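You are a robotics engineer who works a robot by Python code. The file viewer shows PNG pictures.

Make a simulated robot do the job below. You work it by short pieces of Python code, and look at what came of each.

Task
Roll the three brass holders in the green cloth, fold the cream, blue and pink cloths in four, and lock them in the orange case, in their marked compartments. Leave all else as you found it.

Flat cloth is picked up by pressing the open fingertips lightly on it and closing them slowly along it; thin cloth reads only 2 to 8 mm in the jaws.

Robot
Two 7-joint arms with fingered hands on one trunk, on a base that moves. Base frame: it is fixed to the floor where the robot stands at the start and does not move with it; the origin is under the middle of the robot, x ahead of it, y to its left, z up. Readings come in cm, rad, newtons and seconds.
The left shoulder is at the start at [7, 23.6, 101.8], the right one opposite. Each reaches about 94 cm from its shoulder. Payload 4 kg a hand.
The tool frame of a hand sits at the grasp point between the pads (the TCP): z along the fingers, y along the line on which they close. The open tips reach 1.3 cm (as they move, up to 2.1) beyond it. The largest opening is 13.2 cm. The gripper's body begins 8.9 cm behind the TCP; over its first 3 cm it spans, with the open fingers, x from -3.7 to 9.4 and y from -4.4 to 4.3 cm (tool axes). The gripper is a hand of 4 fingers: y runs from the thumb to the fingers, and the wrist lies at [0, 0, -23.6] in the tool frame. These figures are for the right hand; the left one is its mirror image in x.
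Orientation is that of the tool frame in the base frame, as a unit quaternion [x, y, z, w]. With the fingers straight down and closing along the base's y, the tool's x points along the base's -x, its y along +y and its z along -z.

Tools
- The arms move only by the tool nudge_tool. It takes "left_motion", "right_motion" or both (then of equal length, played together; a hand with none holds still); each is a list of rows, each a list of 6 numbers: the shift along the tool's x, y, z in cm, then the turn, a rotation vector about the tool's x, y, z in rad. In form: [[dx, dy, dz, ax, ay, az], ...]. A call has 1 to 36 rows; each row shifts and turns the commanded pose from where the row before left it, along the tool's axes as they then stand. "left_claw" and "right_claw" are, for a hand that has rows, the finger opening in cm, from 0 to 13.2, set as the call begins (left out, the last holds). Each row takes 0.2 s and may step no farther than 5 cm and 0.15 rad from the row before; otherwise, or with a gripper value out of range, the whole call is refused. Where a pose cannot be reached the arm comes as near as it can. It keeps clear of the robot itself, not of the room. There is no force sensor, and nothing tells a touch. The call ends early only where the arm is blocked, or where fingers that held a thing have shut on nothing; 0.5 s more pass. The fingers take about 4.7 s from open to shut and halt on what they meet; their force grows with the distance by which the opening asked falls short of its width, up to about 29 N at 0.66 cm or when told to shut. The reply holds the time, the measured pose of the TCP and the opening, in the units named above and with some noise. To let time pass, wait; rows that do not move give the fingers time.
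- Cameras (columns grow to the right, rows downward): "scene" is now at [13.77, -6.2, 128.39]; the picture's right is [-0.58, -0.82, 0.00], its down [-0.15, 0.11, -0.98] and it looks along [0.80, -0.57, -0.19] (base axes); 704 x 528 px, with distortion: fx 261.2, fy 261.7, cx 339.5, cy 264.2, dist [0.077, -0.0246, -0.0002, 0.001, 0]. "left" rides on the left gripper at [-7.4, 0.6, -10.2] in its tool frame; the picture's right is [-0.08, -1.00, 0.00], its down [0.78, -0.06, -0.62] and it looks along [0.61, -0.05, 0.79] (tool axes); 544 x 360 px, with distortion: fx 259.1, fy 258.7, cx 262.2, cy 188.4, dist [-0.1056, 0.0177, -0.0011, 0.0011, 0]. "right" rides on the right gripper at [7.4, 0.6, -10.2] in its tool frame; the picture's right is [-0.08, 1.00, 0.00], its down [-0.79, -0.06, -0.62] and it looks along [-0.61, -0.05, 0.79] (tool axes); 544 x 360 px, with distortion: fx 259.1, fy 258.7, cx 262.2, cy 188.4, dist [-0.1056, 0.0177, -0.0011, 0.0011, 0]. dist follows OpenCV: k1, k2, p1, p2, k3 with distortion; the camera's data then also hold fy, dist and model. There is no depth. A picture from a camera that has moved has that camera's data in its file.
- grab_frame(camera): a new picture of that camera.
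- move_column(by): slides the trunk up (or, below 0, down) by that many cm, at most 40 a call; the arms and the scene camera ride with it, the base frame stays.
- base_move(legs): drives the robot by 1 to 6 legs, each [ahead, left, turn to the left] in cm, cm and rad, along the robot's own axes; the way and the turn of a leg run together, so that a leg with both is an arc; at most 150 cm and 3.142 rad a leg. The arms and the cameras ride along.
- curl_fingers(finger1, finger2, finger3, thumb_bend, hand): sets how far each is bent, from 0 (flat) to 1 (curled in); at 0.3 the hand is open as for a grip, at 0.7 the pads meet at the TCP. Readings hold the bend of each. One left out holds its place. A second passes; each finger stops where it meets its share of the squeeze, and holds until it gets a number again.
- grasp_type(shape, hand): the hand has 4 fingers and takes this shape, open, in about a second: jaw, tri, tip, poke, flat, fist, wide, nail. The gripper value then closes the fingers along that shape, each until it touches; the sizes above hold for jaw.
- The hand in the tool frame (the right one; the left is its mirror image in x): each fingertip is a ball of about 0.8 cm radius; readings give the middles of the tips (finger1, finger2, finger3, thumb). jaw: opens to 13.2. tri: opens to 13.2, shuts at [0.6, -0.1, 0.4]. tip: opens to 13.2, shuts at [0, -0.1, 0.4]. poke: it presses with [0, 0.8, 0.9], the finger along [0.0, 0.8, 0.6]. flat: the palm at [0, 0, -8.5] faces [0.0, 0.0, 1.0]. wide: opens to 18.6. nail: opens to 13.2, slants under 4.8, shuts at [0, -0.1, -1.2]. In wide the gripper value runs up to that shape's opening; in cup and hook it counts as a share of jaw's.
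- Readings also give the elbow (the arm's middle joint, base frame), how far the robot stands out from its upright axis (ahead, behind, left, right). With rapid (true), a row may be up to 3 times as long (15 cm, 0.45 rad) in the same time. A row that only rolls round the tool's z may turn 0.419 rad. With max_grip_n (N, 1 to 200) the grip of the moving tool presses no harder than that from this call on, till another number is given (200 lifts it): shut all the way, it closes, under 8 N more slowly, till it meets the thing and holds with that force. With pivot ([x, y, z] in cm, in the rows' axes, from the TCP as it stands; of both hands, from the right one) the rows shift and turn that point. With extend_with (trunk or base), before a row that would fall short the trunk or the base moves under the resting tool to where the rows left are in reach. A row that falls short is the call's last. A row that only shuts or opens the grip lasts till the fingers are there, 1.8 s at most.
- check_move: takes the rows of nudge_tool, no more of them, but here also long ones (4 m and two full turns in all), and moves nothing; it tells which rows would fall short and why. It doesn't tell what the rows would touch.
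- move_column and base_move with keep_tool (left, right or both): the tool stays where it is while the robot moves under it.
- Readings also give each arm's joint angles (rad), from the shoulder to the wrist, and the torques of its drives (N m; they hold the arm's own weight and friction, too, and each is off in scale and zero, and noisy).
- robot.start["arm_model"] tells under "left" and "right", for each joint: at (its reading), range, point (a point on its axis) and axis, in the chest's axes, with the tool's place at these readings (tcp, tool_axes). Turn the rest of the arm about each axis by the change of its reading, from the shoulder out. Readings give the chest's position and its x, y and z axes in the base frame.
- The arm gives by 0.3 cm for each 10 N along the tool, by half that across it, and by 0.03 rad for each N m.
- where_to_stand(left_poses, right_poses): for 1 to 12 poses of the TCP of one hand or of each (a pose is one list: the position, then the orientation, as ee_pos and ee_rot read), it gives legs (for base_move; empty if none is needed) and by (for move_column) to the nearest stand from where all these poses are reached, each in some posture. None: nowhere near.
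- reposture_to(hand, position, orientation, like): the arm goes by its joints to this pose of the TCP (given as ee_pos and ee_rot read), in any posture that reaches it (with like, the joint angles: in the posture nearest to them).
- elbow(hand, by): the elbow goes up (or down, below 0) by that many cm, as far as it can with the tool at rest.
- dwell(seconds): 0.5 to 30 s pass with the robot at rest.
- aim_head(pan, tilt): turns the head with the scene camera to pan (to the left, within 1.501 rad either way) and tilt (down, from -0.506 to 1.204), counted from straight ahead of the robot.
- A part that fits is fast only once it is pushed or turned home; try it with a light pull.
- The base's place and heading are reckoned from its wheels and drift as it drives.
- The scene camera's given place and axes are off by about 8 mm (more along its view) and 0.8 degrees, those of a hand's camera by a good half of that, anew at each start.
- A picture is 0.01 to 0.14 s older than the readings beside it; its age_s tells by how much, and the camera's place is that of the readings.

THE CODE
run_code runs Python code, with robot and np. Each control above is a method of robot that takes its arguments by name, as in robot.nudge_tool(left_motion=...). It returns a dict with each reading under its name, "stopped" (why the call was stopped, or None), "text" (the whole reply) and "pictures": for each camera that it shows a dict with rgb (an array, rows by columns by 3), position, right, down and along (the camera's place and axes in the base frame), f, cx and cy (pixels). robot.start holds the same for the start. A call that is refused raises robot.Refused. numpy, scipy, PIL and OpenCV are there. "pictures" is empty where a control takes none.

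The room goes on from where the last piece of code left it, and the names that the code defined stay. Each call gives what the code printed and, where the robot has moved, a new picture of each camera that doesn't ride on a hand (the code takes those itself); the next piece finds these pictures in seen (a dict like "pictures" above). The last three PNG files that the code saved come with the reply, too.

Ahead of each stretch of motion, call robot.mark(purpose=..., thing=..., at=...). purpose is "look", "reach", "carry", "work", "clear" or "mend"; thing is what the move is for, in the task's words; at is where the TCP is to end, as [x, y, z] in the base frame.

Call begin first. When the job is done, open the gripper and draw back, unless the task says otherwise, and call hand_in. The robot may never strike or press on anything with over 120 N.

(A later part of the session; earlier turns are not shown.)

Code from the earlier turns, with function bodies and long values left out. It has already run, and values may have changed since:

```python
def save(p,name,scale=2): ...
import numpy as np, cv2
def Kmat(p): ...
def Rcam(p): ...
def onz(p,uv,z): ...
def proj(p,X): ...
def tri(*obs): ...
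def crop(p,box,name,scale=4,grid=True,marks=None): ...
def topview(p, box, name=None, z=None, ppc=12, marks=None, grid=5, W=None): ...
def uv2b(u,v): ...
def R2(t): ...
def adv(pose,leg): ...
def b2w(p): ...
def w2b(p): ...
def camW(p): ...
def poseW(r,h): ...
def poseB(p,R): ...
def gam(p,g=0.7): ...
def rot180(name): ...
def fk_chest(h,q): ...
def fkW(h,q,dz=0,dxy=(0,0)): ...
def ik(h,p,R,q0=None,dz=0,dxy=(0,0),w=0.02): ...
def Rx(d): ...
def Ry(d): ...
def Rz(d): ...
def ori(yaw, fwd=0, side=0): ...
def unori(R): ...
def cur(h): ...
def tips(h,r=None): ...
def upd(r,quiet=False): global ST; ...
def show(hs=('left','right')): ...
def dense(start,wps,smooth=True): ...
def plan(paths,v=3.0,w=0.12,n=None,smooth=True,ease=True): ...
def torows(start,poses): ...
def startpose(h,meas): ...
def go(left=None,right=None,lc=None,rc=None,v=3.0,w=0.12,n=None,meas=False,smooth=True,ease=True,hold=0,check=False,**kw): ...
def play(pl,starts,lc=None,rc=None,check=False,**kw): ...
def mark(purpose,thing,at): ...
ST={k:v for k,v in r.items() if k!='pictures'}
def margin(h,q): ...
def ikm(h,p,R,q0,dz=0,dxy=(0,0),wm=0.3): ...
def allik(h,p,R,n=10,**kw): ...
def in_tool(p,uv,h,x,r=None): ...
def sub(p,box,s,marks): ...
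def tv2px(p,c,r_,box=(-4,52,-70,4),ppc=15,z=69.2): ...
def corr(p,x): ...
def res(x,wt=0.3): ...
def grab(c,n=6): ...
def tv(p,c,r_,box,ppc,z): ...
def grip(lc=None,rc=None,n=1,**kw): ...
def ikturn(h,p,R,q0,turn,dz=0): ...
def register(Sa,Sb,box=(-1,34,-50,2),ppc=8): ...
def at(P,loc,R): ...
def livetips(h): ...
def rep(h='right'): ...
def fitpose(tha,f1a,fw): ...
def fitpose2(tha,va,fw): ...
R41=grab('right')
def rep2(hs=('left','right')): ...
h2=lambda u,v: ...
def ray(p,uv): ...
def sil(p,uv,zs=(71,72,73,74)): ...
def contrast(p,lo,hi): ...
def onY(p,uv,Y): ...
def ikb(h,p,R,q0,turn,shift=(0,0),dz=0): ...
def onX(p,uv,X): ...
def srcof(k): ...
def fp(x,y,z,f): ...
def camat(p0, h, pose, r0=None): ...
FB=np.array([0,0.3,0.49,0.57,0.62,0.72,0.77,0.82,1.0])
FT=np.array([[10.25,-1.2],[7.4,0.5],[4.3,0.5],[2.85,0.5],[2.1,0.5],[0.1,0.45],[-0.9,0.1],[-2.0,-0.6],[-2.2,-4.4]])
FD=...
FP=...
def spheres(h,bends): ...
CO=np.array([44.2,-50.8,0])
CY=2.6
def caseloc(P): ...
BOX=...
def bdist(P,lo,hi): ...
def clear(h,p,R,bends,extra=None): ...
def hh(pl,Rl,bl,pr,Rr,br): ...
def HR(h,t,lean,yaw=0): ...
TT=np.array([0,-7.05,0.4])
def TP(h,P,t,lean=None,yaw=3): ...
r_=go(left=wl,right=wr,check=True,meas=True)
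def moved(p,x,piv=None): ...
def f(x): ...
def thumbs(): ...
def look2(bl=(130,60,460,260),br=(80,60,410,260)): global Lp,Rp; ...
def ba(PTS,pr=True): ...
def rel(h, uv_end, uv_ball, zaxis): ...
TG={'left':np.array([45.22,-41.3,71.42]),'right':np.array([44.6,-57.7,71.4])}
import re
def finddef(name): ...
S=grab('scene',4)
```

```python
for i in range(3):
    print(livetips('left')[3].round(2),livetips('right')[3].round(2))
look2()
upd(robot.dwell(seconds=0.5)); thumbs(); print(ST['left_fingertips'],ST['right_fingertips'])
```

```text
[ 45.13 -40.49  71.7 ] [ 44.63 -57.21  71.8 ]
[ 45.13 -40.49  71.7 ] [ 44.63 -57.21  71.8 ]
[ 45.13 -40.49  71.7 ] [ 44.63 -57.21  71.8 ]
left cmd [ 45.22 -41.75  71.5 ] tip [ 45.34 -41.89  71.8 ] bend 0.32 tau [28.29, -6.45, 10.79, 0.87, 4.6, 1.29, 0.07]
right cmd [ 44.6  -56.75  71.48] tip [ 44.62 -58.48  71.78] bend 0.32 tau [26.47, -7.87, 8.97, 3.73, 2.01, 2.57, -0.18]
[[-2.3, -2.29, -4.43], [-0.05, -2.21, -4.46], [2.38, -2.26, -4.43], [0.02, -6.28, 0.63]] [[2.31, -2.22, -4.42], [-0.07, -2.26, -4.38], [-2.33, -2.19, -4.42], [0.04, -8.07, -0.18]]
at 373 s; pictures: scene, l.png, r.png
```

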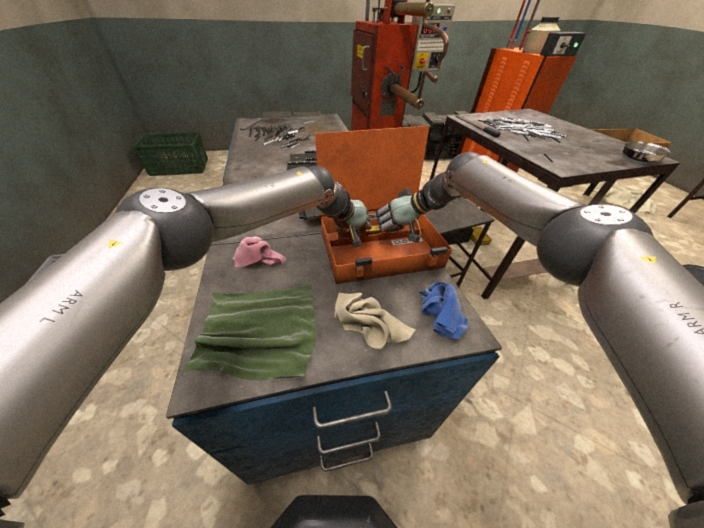

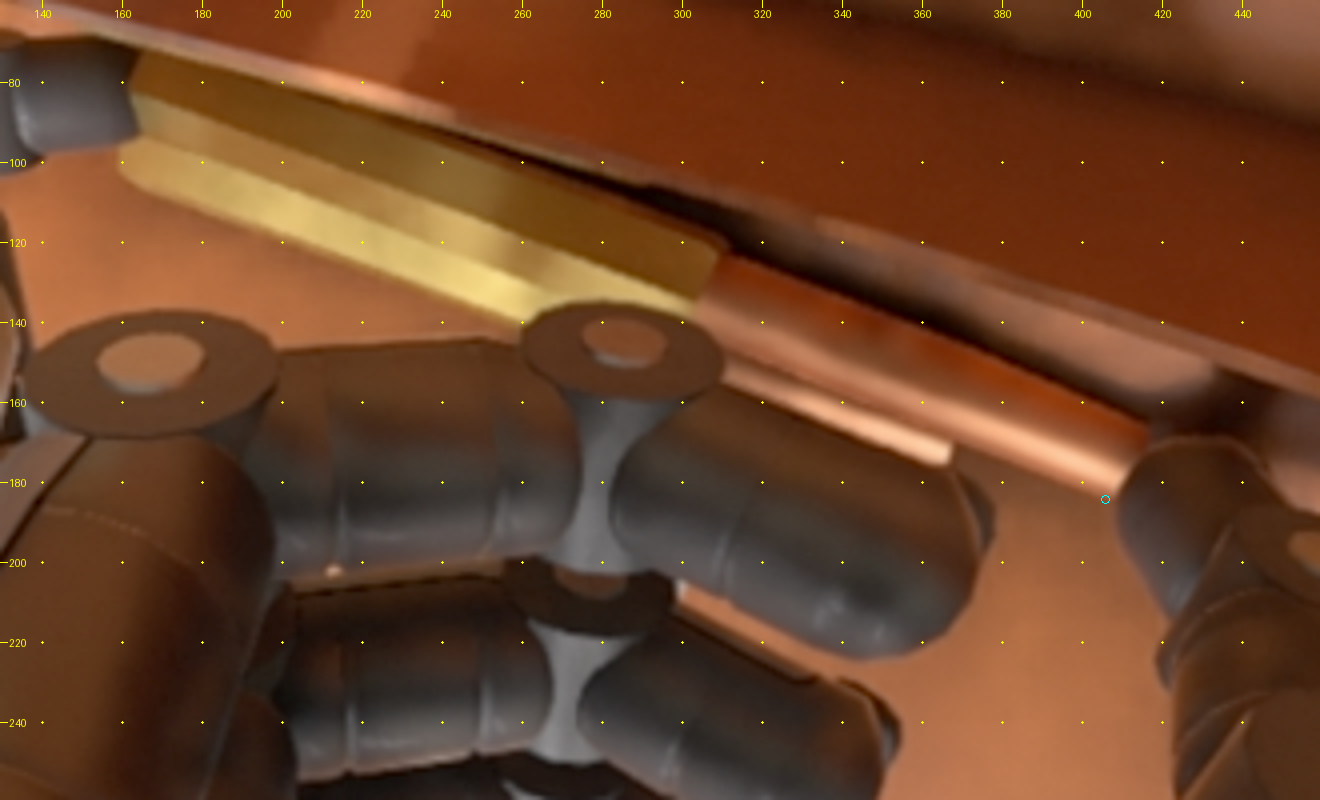

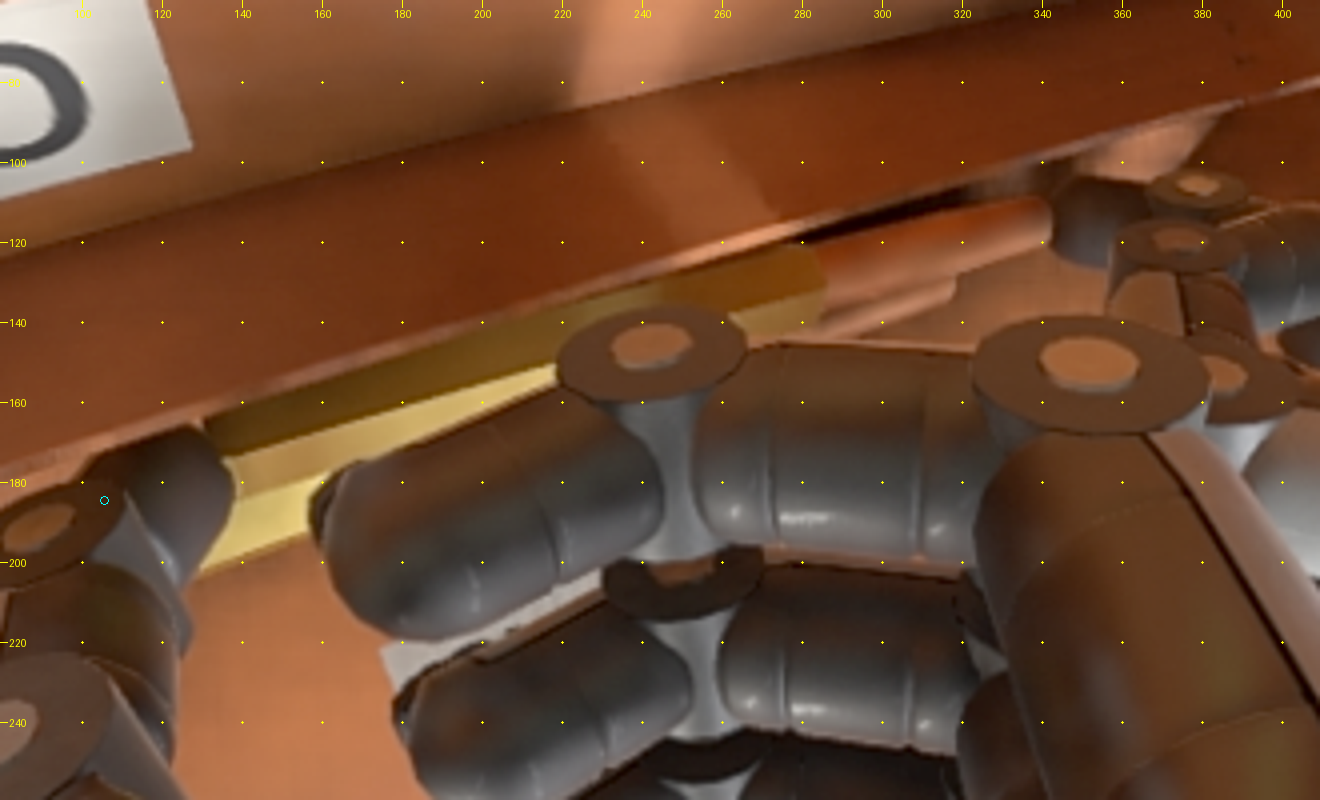

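```python
mark('mend','middle brass holder, lift out of the slot',[44.4,-49.8,74])
TG['left']+=[-0.2,0,2.2]; TG['right']+=[-0.2,0,2.2]
go(left=[TP('left',TG['left'],33)],right=[TP('right',TG['right'],33)],v=0.6); thumbs(); print(ST['left_fingertips'][3],ST['right_fingertips'][3]); look2()
```

```text
left cmd [ 45.02 -41.75  73.7 ] tip [ 45.09 -41.61  73.78] bend 0.32 tau [25.62, 0.71, 7.3, -2.98, 1.49, -0.19, -0.07]
right cmd [ 44.4  -56.75  73.68] tip [ 44.45 -56.79  74.16] bend 0.33 tau [25.86, -0.04, 6.09, -1.53, 1.12, 0.2, -0.14]
[0.0, -7.19, 0.45] [-0.06, -7.12, 0.17]
at 374 s; pictures: scene, l.png, r.png
```

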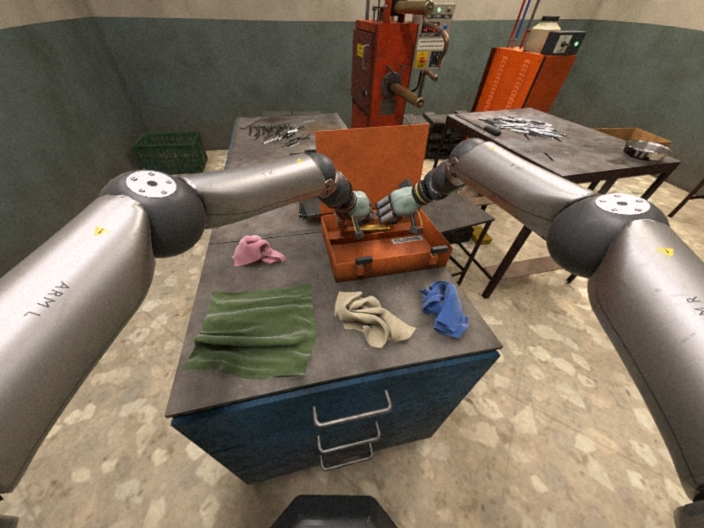

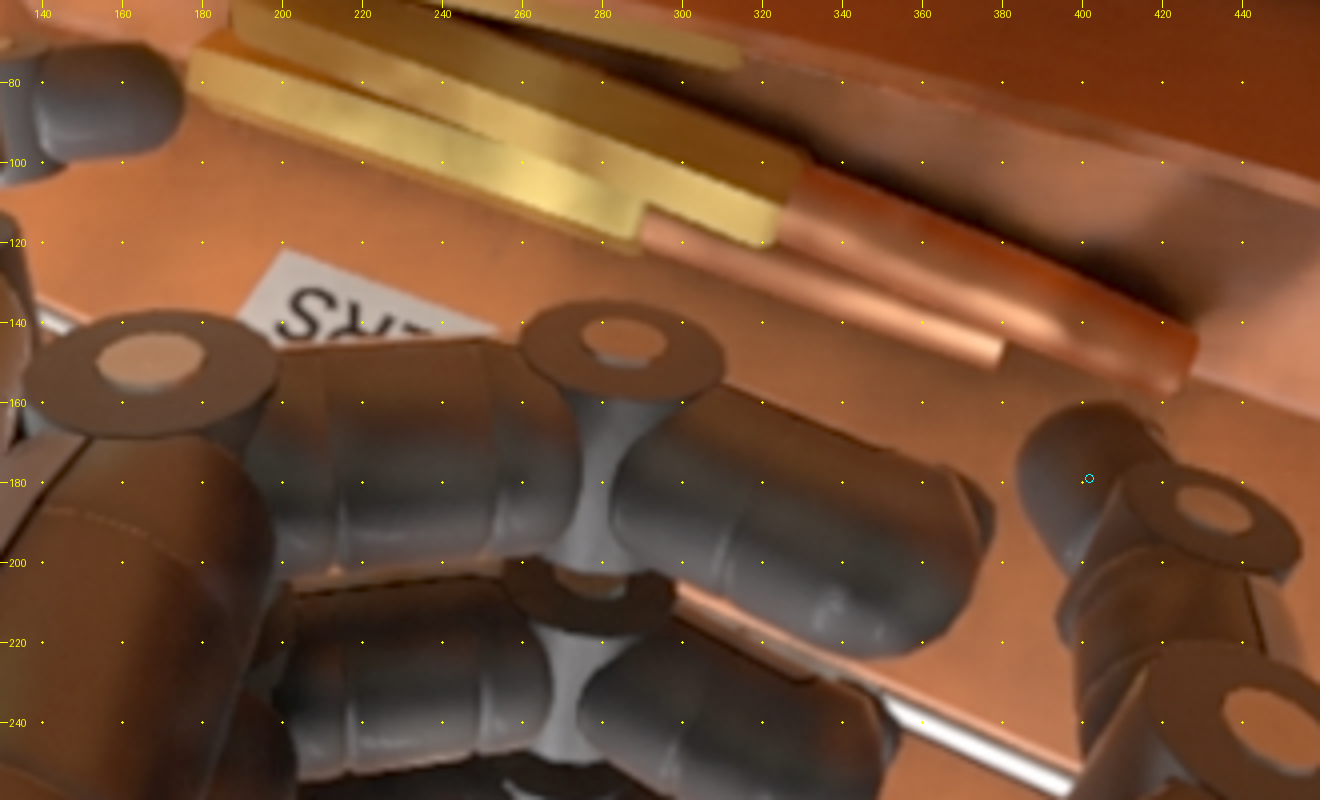

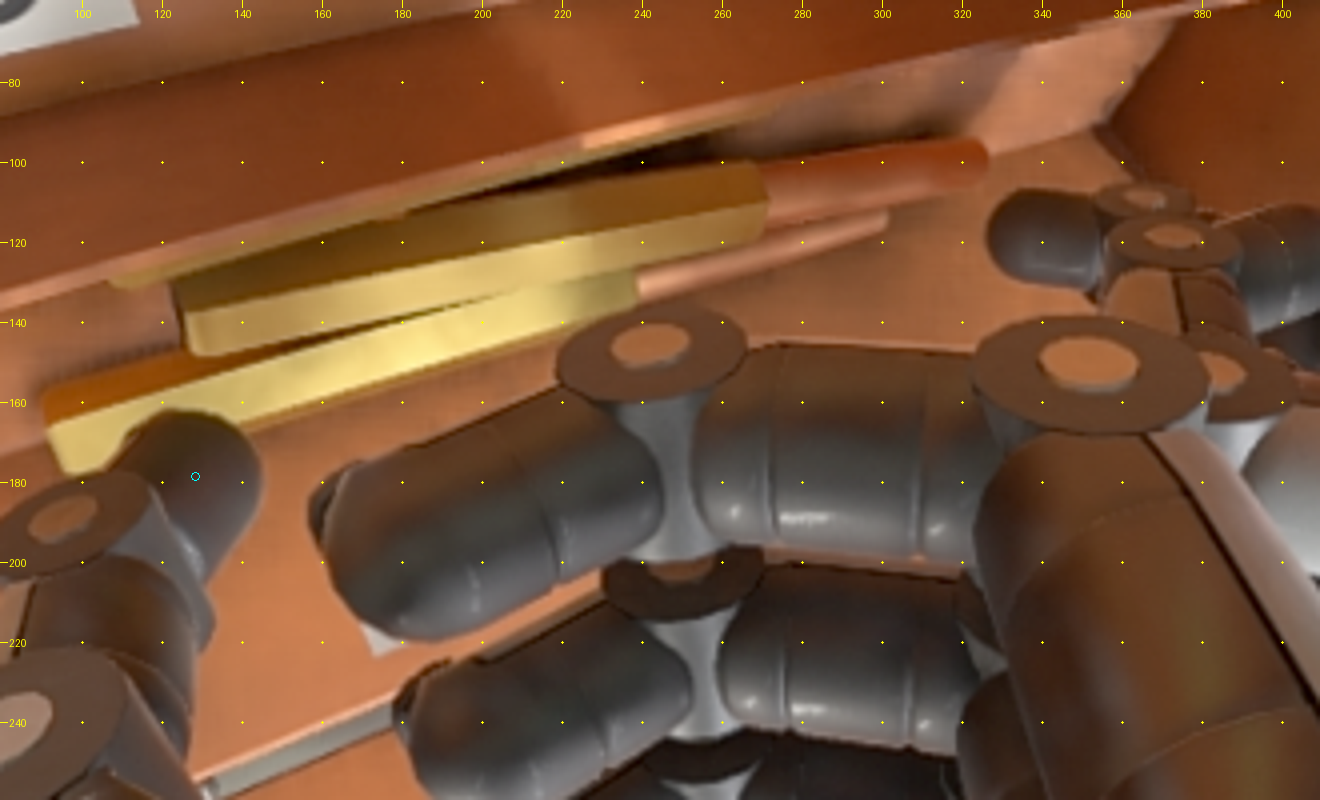

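```python
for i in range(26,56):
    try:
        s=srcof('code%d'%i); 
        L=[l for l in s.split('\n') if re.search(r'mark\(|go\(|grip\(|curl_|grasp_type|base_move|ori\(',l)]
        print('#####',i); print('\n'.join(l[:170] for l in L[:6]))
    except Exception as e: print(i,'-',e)
print(FB,FP,FD,FT,CO,CY)
```

```text
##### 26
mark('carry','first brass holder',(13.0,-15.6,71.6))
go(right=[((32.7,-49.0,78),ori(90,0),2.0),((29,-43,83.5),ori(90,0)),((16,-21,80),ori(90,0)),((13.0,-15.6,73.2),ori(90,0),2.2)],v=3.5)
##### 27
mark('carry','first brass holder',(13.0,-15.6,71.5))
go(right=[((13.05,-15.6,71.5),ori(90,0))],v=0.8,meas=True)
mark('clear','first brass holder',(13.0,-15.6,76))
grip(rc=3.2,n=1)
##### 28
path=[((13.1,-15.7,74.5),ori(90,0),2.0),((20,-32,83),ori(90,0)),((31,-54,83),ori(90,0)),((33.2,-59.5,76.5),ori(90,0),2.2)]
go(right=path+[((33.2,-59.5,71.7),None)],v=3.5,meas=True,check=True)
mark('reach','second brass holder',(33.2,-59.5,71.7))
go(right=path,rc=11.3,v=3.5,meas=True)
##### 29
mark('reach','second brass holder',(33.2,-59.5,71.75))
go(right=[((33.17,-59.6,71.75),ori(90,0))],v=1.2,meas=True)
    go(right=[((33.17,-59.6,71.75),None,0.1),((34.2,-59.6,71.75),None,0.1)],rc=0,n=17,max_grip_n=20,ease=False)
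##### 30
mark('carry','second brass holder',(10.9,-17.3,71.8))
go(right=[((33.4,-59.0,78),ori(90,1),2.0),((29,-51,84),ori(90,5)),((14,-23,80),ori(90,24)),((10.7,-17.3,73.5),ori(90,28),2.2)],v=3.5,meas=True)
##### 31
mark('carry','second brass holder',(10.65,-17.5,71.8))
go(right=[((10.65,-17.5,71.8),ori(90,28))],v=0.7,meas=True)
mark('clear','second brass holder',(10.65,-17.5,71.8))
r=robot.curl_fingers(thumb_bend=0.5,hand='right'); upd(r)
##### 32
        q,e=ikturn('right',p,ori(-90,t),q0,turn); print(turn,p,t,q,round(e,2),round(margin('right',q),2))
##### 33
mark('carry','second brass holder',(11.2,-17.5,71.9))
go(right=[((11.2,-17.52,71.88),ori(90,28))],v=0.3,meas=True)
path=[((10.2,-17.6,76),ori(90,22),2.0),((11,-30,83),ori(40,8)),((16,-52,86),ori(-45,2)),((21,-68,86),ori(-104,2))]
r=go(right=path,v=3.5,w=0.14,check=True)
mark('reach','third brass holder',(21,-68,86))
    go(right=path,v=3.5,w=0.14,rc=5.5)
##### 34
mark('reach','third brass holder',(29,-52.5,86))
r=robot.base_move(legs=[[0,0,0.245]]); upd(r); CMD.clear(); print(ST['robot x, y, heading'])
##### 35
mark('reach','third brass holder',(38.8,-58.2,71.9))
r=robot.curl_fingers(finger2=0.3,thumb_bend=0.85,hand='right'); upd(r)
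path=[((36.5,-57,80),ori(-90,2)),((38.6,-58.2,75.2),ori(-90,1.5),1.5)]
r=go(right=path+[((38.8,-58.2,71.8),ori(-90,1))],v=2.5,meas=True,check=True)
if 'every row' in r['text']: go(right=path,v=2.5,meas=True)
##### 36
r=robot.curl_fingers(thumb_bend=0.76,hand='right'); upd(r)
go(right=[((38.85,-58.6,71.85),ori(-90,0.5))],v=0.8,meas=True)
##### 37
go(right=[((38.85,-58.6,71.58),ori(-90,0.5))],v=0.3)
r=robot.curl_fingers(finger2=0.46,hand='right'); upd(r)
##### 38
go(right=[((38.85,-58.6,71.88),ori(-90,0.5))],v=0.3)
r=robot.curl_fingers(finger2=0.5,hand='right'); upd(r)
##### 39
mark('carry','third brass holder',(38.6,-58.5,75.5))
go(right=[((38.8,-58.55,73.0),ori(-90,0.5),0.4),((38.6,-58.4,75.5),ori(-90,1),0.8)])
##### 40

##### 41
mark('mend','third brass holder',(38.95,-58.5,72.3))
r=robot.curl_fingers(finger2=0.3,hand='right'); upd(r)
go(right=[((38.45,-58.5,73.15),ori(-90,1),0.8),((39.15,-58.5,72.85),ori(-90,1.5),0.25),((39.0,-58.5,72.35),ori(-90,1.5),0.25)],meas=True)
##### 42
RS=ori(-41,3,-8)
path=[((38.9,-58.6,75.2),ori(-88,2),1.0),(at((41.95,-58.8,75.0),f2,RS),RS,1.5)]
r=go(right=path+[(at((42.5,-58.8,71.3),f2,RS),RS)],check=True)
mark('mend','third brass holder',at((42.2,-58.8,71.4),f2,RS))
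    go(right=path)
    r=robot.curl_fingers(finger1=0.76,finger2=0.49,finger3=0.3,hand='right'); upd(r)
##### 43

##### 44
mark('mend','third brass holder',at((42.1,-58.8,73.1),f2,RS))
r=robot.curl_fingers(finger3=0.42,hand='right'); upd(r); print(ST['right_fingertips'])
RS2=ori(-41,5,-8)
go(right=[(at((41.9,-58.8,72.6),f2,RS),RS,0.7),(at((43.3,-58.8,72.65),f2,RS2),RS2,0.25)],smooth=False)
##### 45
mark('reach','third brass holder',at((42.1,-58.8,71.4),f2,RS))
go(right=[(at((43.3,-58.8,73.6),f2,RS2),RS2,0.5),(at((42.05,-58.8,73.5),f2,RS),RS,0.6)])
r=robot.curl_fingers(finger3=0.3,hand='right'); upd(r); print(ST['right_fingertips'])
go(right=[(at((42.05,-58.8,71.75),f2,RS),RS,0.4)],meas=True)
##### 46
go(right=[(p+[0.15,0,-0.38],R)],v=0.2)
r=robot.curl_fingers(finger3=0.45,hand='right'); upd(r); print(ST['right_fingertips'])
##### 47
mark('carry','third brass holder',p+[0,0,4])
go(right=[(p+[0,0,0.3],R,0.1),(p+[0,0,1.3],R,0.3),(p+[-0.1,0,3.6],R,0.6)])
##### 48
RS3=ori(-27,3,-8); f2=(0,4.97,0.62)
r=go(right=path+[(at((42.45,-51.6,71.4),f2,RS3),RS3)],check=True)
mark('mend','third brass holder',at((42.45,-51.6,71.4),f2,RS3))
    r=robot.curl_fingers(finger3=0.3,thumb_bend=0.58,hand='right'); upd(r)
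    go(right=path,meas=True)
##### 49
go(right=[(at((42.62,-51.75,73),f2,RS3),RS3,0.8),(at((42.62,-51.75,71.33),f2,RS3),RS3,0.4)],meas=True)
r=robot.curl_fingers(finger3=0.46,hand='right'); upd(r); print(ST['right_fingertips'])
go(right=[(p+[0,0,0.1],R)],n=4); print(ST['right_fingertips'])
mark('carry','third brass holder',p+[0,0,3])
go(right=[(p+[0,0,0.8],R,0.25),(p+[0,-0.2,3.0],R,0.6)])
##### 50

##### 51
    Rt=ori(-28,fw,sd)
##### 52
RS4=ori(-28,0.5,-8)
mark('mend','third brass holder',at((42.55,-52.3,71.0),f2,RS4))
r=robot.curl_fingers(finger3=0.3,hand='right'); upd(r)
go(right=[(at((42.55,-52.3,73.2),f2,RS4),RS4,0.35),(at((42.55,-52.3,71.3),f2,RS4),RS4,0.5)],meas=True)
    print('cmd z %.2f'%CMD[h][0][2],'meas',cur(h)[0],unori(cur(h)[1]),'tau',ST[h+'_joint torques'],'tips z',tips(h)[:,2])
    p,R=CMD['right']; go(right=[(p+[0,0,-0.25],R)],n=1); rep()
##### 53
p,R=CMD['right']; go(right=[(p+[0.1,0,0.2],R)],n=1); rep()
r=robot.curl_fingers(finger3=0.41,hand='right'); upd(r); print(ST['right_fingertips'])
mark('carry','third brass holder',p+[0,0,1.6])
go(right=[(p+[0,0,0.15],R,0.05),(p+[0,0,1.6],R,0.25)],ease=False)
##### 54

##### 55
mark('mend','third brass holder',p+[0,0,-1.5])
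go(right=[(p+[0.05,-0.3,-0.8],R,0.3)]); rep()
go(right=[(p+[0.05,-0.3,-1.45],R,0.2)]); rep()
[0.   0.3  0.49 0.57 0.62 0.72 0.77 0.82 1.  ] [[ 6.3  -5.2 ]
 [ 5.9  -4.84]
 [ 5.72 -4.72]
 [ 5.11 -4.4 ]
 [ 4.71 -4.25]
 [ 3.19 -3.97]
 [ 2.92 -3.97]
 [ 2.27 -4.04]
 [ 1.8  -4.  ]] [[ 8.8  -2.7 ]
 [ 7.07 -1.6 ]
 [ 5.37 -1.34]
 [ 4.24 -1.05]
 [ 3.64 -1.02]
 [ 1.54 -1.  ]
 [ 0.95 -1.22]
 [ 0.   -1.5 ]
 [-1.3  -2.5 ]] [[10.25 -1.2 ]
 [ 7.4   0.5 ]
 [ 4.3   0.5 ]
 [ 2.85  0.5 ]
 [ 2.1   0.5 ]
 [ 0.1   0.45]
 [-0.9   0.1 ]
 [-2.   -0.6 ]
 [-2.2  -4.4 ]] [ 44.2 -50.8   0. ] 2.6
at 374 s; pictures: none, as the robot has not moved
```

```python
crop(gam(R41),(40,90,540,260),'a.png',2.8)
Lp=grab('left',6); Rp=grab('right',6)
crop(gam(Lp,0.6),(130,10,460,210),'l.png',4); crop(gam(Rp,0.6),(60,40,390,220),'r.png',4)
```

```text
at 374 s; pictures: a.png, l.png, r.png
```

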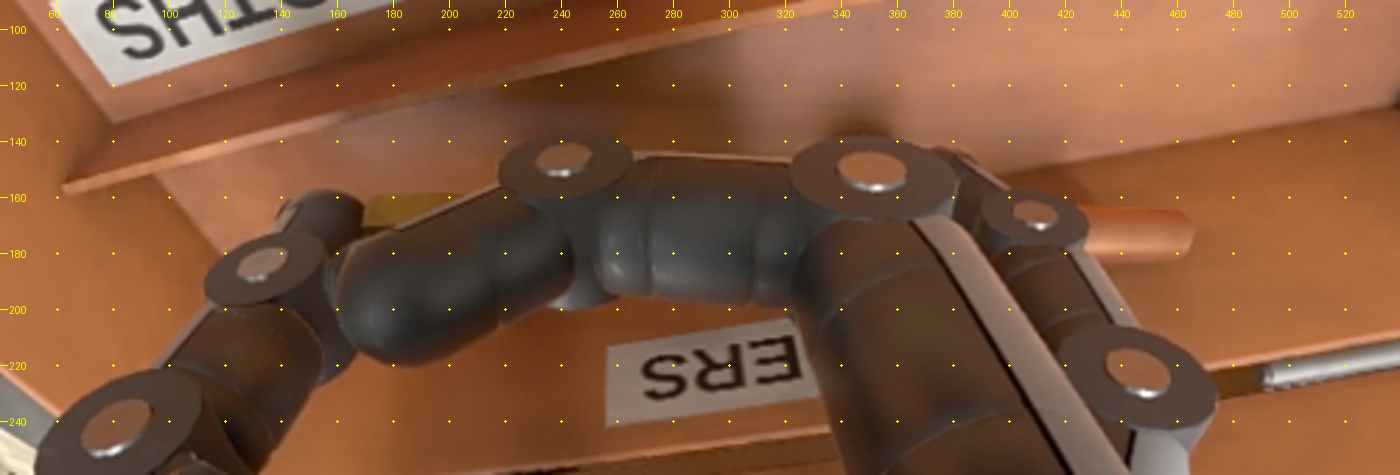

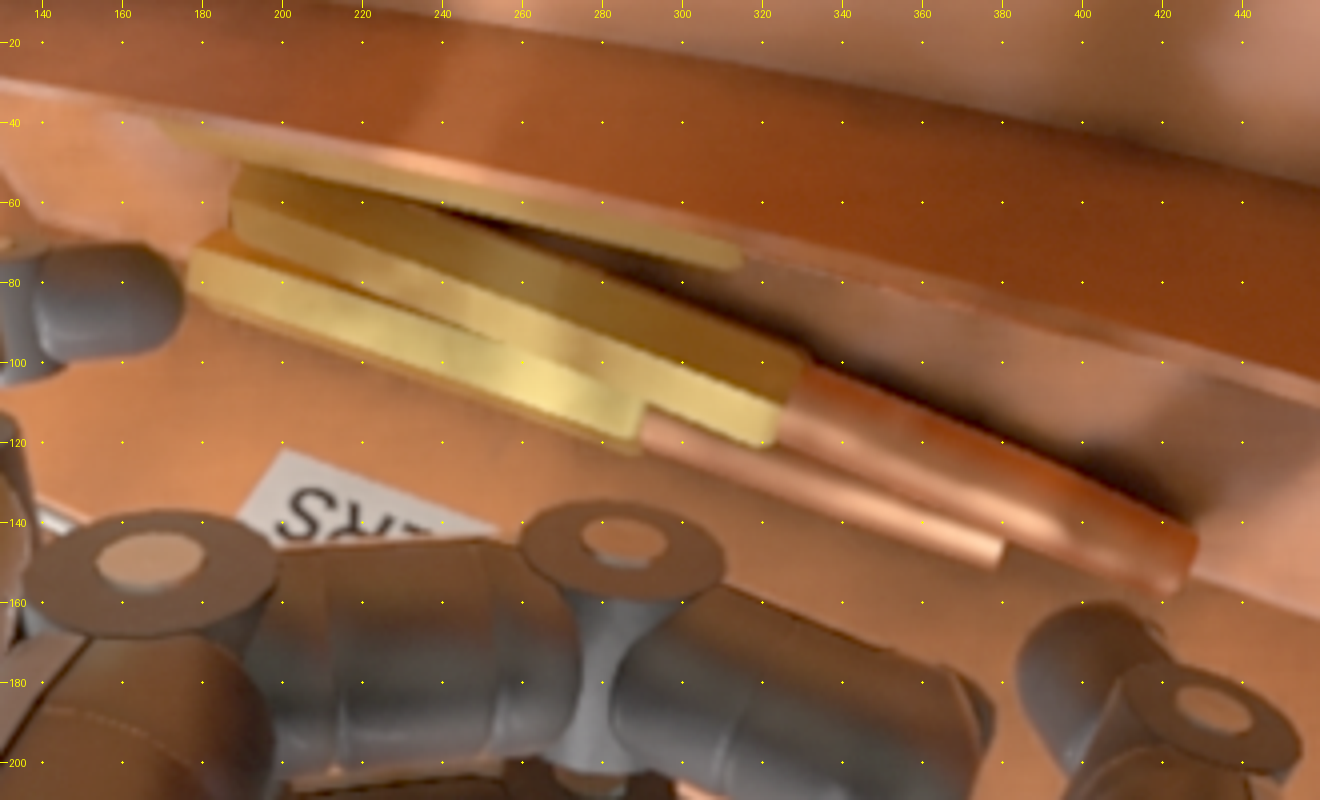

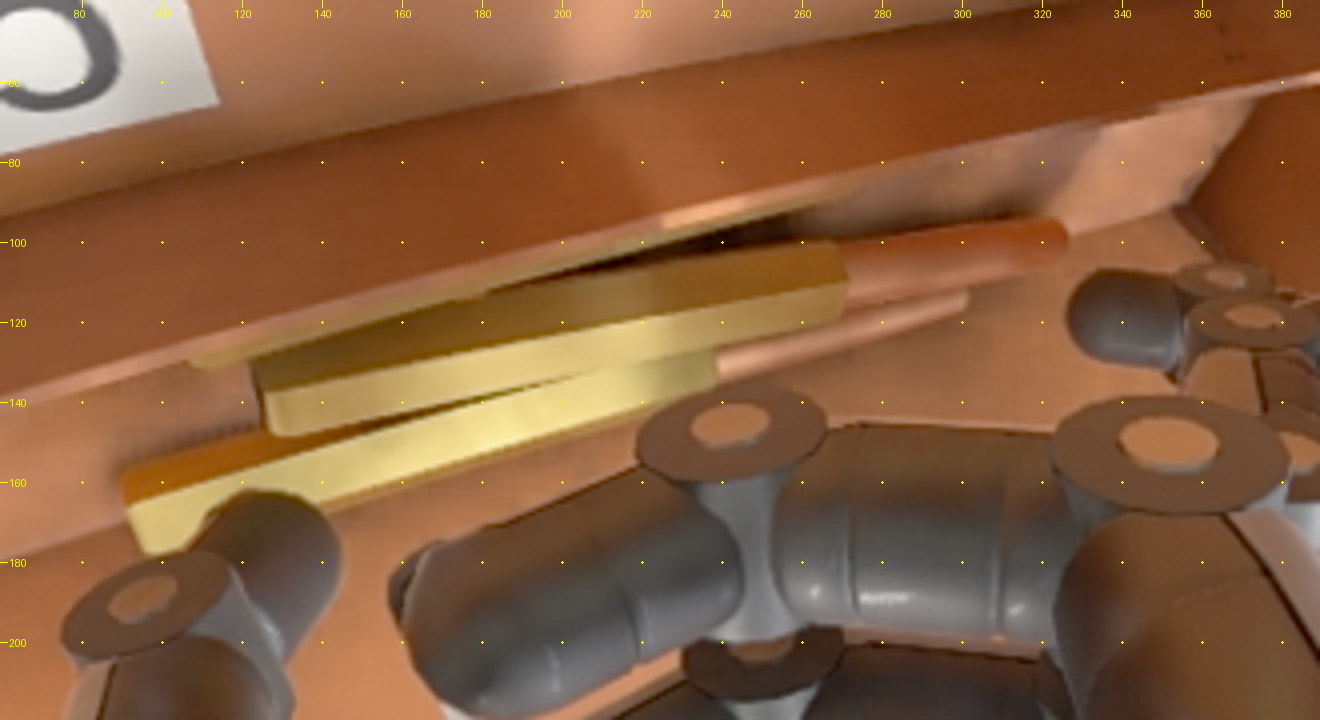

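```python
def px(u,v,box,s=4): return (box[0]+u/s-0.5,box[1]+v/s-0.5)
bl=(130,10); br=(60,40)
PT={'midcu':(px(1180,562,bl),px(1052,244,br)),'midj':(px(785,398,bl),px(832,280,br)),'midbr':(px(240,200,bl),px(262,396,br)),
'backcu_top':(px(1000,566,bl),px(966,306,br)),'backj_top':(px(640,442,bl),px(716,380,br)),'backbr':(px(200,262,bl),px(133,512,br)),
'nearj_top':(px(742,268,bl),px(860,186,br)),'nearbr_top':(px(165,130,bl),px(195,368,br)),
'Lth':(px(1088,678,bl),px(1116,318,br)),'Rth':(px(128,298,bl),px(278,560,br))}
Xb=ba(PT)
```

```text
rms 0.48 reck [ 45.09 -41.61  73.78] [ 44.45 -56.79  74.16]
midcu [ 46.05 -40.77  71.27] | in L terms [ 46.08 -40.85  71.07] in R terms [ 46.22 -40.73  71.22]
midj [ 45.19 -46.68  71.55] | in L terms [ 45.23 -46.76  71.34] in R terms [ 45.37 -46.64  71.49]
midbr [ 44.37 -56.35  71.67] | in L terms [ 44.41 -56.43  71.47] in R terms [ 44.54 -56.31  71.62]
backcu_top [ 46.93 -42.95  71.79] | in L terms [ 46.97 -43.04  71.59] in R terms [ 47.1  -42.91  71.74]
backj_top [ 46.87 -48.88  72.  ] | in L terms [ 46.9  -48.97  71.8 ] in R terms [ 47.04 -48.84  71.94]
backbr [ 46.74 -58.74  71.46] | in L terms [ 46.78 -58.83  71.26] in R terms [ 46.92 -58.7   71.41]
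nearj_top [ 42.42 -47.24  71.93] | in L terms [ 42.46 -47.33  71.73] in R terms [ 42.6  -47.2   71.88]
nearbr_top [ 42.93 -56.97  71.98] | in L terms [ 42.96 -57.06  71.77] in R terms [ 43.1  -56.93  71.92]
Lth [ 45.06 -41.52  73.98] | in L terms [ 45.09 -41.61  73.78] in R terms [ 45.23 -41.48  73.92]
Rth [ 44.27 -56.83  74.22] | in L terms [ 44.31 -56.92  74.02] in R terms [ 44.45 -56.79  74.16]
at 374 s; pictures: none, as the robot has not moved
```

```python
mark('mend','middle brass holder, slide it clear of the other two',at([44.9,-53.0,71.7],TT,HR('right',33,29,3)))
wr=[TP('right',[44.45,-58.0,73.3],33)+(0.7,),TP('right',[44.5,-58.0,71.75],33)+(0.6,),TP('right',[44.55,-56.9,71.65],33)+(0.5,),TP('right',[44.9,-53.0,71.65],33)+(0.6,)]
wl=[TP('left',[44.0,-39.5,77],33),TP('left',[41.5,-36.5,81.5],33),([33,-33,88],HR('left',27,26,-10))]
r_=go(left=wl,right=wr,check=True)
if 'every row' in r_['text']:
    go(left=wl,right=wr,v=1.6); thumbs(); print(ST['right_fingertips'][3])
    Rp=grab('right',6); crop(gam(Rp,0.6),(40,20,440,230),'r.png',3.3,marks=proj(Rp,[tips('right')[3]]))
```

```text
Traceback (most recent call last):
  File "code170", line 4, in <module>
    r_=go(left=wl,right=wr,check=True)
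ValueError: The length of `y` along `axis`=0 doesn't match the length of `x`
at 374 s; pictures: none, as the robot has not moved
```

```python
for n in ['plan','play','startpose']:
    d=finddef(n); print(d[-1][0]); print(d[-1][1])
```

```text
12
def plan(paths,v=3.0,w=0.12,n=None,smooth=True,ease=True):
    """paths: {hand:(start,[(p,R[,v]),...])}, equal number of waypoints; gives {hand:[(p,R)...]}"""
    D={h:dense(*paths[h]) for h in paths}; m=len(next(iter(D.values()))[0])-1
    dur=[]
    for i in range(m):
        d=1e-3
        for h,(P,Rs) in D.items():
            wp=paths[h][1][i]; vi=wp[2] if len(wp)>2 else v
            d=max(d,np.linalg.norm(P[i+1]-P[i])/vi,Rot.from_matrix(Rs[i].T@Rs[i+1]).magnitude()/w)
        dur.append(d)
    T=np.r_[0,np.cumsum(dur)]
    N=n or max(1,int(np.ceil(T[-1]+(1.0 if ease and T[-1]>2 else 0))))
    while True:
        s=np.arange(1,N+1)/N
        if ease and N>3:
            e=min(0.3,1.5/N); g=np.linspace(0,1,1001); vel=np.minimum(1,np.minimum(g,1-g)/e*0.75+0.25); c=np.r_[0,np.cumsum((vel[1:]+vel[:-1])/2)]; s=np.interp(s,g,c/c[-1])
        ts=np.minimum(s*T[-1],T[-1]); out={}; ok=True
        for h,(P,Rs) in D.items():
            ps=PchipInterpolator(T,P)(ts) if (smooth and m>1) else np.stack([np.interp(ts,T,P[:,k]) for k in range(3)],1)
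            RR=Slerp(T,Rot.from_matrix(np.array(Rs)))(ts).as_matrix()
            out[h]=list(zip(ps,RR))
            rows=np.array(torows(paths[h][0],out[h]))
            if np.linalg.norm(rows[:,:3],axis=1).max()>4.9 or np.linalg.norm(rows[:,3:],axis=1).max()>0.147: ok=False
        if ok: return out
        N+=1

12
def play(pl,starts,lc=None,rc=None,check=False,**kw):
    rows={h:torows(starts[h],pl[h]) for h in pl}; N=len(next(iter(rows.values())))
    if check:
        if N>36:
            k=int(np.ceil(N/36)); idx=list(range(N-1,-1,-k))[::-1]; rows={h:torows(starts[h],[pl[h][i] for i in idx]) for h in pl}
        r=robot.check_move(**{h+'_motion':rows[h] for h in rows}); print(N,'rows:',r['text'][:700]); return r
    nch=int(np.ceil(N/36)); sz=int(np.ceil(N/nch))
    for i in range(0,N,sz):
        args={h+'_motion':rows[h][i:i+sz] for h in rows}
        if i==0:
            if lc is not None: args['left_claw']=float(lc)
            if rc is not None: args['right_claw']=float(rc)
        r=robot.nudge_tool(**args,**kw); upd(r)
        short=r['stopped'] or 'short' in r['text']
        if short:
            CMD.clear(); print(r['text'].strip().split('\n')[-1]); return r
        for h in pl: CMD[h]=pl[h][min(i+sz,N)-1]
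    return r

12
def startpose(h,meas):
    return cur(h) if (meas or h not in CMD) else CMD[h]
at 374 s; pictures: none, as the robot has not moved
```

```python
wl=[TP('left',[44.5,-40.5,75.5],33),TP('left',[43.0,-38.5,79],33),TP('left',[41.0,-36.0,82],33),([29,-29,88],HR('left',25,24,-12))]
r_=go(left=wl,right=wr,check=True)
if 'every row' in r_['text']:
    go(left=wl,right=wr,v=2.2); thumbs(); print(ST['right_fingertips'][3])
    Rp=grab('right',6); crop(gam(Rp,0.6),(40,20,440,230),'r.png',3.3,marks=proj(Rp,[tips('right')[3]]))
```

```text
15 rows: every row is in reach
left fingertips at the last pose, as now bent (base frame): [[73.7, -22.6, 90.0], [74.9, -21.0, 90.9], [76.1, -19.3, 91.9], [74.4, -17.3, 85.2]]
right fingertips at the last pose, as now bent (base frame): [[103.3, -21.5, 76.1], [104.0, -19.7, 77.4], [104.7, -17.9, 78.6], [107.2, -17.2, 72.0]]
left cmd [ 31.64 -23.14  85.07] tip [ 31.59 -23.05  85.1 ] bend 0.31 tau [20.44, -1.74, 10.2, -3.39, 1.15, -0.26, 0.17]
right cmd [ 44.9  -53.    71.65] tip [ 44.93 -53.04  72.09] bend 0.33 tau [25.87, -0.14, 6.01, -1.59, 1.24, 0.32, -0.07]
[-0.06, -7.12, 0.17]
at 379 s; pictures: scene, r.png
```

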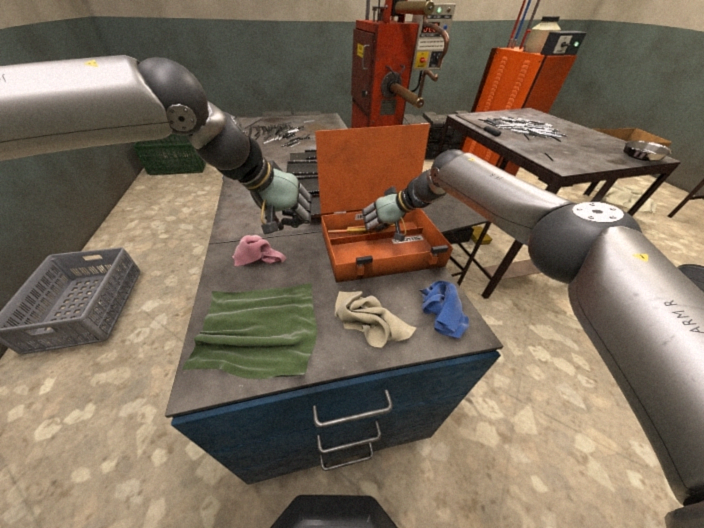

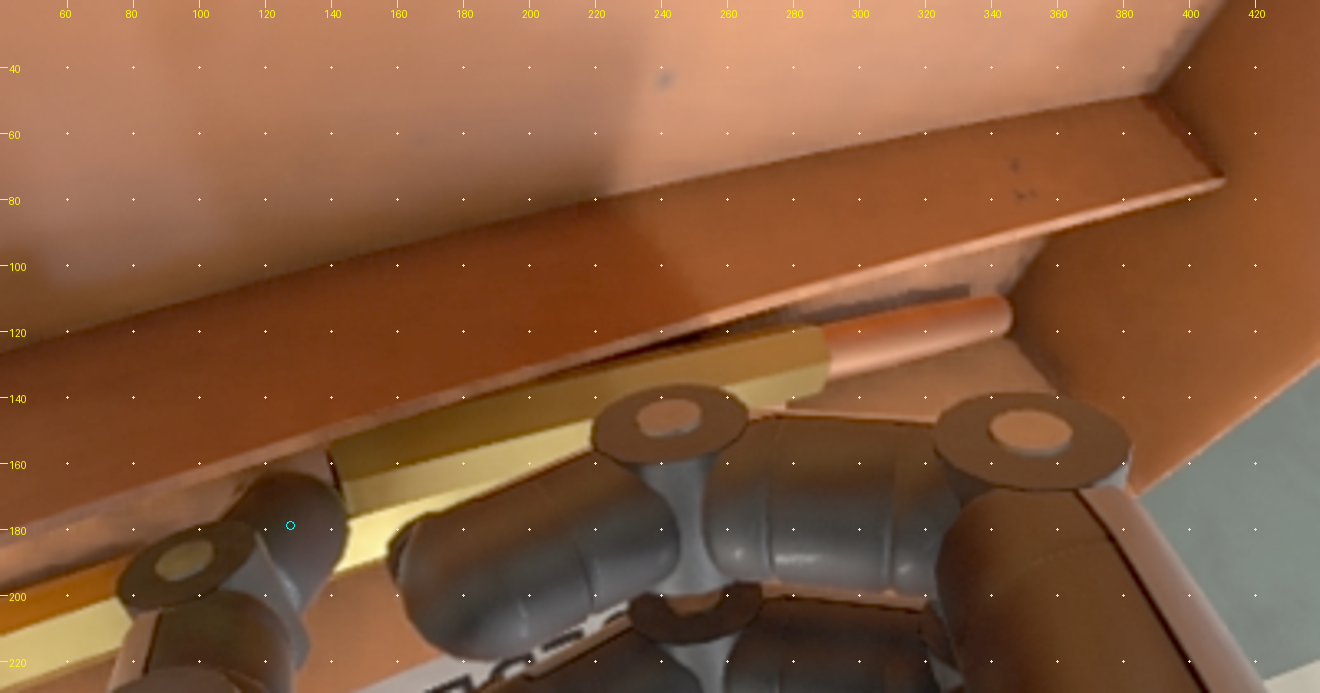

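```python
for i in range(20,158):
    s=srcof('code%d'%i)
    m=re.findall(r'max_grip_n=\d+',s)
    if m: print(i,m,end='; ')
print()
for n in ['ikturn','ikb','ikm','margin']:
    d=finddef(n); print(d[-1][1] if d else n)
print(ST['robot x, y, heading'],ST['chest position'],ST['right_joint angles'],ST['left_joint angles'])
print({k:v for k,v in ST.items() if 'out' in k or 'elbow' in k})
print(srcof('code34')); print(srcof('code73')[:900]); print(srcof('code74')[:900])
```

```text
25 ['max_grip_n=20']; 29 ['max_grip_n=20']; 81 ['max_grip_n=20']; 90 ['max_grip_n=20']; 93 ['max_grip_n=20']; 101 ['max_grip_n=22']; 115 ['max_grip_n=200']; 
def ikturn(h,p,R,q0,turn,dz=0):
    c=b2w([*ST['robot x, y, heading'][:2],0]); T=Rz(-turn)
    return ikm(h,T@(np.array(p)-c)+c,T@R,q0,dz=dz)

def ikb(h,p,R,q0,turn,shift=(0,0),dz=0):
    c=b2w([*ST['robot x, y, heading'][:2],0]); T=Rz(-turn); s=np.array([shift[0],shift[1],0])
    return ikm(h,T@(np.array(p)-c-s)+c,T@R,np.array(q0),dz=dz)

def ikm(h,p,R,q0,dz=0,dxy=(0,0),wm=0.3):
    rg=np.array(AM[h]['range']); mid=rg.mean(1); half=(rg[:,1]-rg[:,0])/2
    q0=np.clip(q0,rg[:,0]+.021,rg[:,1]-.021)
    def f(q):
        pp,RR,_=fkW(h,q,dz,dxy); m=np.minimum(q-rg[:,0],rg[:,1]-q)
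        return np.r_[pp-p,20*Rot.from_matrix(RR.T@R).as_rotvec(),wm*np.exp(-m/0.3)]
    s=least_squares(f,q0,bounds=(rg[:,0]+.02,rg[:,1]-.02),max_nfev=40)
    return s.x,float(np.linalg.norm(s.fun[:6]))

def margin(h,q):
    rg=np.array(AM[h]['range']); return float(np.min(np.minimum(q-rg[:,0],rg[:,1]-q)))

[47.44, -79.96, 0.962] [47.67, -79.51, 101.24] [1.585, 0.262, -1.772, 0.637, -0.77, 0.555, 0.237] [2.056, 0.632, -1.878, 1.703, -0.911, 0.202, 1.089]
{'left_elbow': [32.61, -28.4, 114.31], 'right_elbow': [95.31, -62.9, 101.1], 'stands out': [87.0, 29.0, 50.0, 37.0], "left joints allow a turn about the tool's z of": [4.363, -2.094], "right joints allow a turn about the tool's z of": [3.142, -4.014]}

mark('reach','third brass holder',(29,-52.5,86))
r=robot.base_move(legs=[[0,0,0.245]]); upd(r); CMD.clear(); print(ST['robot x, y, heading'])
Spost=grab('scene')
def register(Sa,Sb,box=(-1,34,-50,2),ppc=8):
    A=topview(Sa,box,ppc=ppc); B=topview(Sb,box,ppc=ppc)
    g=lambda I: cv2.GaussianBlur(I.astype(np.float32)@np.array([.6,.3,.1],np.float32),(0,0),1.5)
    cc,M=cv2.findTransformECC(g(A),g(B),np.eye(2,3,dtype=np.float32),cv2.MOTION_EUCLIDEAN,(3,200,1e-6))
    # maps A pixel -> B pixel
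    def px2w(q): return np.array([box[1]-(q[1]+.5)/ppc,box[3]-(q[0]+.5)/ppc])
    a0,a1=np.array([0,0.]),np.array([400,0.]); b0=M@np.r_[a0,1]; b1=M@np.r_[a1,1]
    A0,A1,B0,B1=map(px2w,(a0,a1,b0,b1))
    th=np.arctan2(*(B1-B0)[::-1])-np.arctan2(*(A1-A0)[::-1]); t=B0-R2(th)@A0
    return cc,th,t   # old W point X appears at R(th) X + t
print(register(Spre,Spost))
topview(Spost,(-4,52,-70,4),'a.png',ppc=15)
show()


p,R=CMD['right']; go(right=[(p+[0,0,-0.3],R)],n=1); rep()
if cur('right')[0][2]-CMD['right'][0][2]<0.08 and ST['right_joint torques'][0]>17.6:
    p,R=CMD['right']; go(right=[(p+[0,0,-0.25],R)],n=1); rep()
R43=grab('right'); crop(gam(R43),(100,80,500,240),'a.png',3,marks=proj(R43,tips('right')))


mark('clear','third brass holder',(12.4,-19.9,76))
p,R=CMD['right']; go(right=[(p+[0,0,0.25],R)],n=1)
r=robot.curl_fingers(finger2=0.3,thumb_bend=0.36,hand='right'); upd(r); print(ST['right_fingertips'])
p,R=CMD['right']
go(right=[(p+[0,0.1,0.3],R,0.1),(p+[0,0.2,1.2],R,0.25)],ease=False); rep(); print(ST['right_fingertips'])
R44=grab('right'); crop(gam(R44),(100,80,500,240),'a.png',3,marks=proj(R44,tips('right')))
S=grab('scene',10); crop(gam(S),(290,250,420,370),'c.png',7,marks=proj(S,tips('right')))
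at 379 s; pictures: none, as the robot has not moved
```

```python
q0=np.array(ST['right_joint angles'])
for turn in (22,24.3,26,28,30):
    for P,Rr in (((44.4,-47.5,71.9),ori(0,6,0)),((44.4,-47.5,71.9),ori(0,2,0)),((44.6,-54,71.9),ori(0,4,0)),((18,-20,72),ori(5.6,6,0)),((14,-20,72),ori(5.6,6,0))):
        q,e=ikturn('right',np.array(P),Rr,q0,turn); print(turn,P,unori(Rr)[1],q.round(2),round(e,2),round(margin('right',q),2))
print(robot.start.keys())
```

```text
22 (44.4, -47.5, 71.9) 6.0 [ 1.69  0.24 -2.55  0.38 -1.08  0.86  0.55] 0.4 0.02
22 (44.4, -47.5, 71.9) 2.0 [ 1.7   0.25 -2.55  0.38 -1.1   0.88  0.54] 1.58 0.02
22 (44.6, -54, 71.9) 4.0 [ 1.69  0.34 -2.55  0.36 -1.08  0.86  0.45] 1.39 0.02
22 (18, -20, 72) 6.0 [ 2.03  0.25 -2.15  1.74 -1.06  0.26  1.55] 0.0 0.41
22 (14, -20, 72) 6.0 [ 2.06  0.25 -2.13  1.88 -1.04  0.22  1.67] 0.0 0.42
24.3 (44.4, -47.5, 71.9) 6.0 [ 1.71  0.31 -2.52  0.42 -1.12  0.82  0.53] 0.07 0.05
24.3 (44.4, -47.5, 71.9) 2.0 [ 1.7   0.29 -2.55  0.39 -1.13  0.88  0.51] 1.16 0.02
24.3 (44.6, -54, 71.9) 4.0 [ 1.69  0.39 -2.55  0.36 -1.11  0.86  0.42] 0.99 0.02
24.3 (18, -20, 72) 6.0 [ 2.03  0.3  -2.15  1.78 -1.06  0.24  1.57] 0.0 0.4
24.3 (14, -20, 72) 6.0 [ 2.07  0.3  -2.14  1.92 -1.05  0.2   1.69] 0.0 0.42
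26 (44.4, -47.5, 71.9) 6.0 [ 1.72  0.37 -2.42  0.45 -1.18  0.73  0.47] 0.04 0.15
26 (44.4, -47.5, 71.9) 2.0 [ 1.7   0.33 -2.55  0.39 -1.16  0.88  0.49] 0.86 0.02
26 (44.6, -54, 71.9) 4.0 [ 1.7   0.42 -2.55  0.37 -1.13  0.86  0.4 ] 0.72 0.02
26 (18, -20, 72) 6.0 [ 2.04  0.34 -2.16  1.81 -1.07  0.23  1.58] 0.0 0.39
26 (14, -20, 72) 6.0 [ 2.07  0.34 -2.15  1.95 -1.06  0.19  1.71] 0.0 0.41
28 (44.4, -47.5, 71.9) 6.0 [ 1.75  0.47 -2.33  0.53 -1.22  0.62  0.45] 0.02 0.24
28 (44.4, -47.5, 71.9) 2.0 [ 1.71  0.37 -2.55  0.4  -1.18  0.87  0.47] 0.53 0.02
28 (44.6, -54, 71.9) 4.0 [ 1.7   0.47 -2.55  0.37 -1.15  0.86  0.38] 0.4 0.02
28 (18, -20, 72) 6.0 [ 2.05  0.39 -2.17  1.85 -1.08  0.21  1.6 ] 0.0 0.39
28 (14, -20, 72) 6.0 [ 2.08  0.39 -2.16  1.98 -1.07  0.18  1.72] 0.0 0.4
30 (44.4, -47.5, 71.9) 6.0 [ 1.77  0.56 -2.28  0.63 -1.23  0.54  0.47] 0.01 0.24
30 (44.4, -47.5, 71.9) 2.0 [ 1.72  0.42 -2.55  0.41 -1.2   0.87  0.45] 0.2 0.02
30 (44.6, -54, 71.9) 4.0 [ 1.72  0.52 -2.55  0.4  -1.17  0.85  0.37] 0.11 0.02
30 (18, -20, 72) 6.0 [ 2.05  0.44 -2.17  1.88 -1.09  0.2   1.61] 0.0 0.38
30 (14, -20, 72) 6.0 [ 2.08  0.44 -2.17  2.01 -1.08  0.16  1.73] 0.0 0.39
dict_keys(['stopped', 'text', 'time_s', 'left_ee_pos', 'left_ee_rot', 'left_grip_width', 'left_shape', 'left_bend', 'left_fingertips', 'left_joint angles', 'left_joint torques', 'left_elbow', 'right_ee_pos', 'right_ee_rot', 'right_grip_width', 'right_shape', 'right_bend', 'right_fingertips', 'right_joint angles', 'right_joint torques', 'right_elbow', 'trunk travel left (down, up)', 'robot x, y, heading', 'stands out', 'chest position', 'chest axes', 'head pan, tilt', 'pictures', 'arm_model'])
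at 379 s; pictures: none, as the robot has not moved
```

```python
S=grab('scene',6); crop(gam(S,0.6),(200,370,480,528),'s.png',4.5)
c=b2w([*ST['robot x, y, heading'][:2],0]); print(c)
for z in (20,30,40):
    P=[onz(S,u,z) for u in ((300,496),(370,496),(273,527),(397,527))]
    print(z,[((p-c)[:2]@R2(np.radians(-11))).round(1).tolist() for p in P])
```

```text
[-36.66 -23.71   0.  ]
20 [[26.4, 9.9], [26.5, -10.1], [20.3, 16.4], [20.6, -16.8]]
30 [[25.3, 8.9], [25.4, -9.1], [19.8, 14.7], [20.0, -15.2]]
40 [[24.2, 7.9], [24.3, -8.2], [19.4, 13.1], [19.5, -13.6]]
at 379 s; pictures: s.png
```

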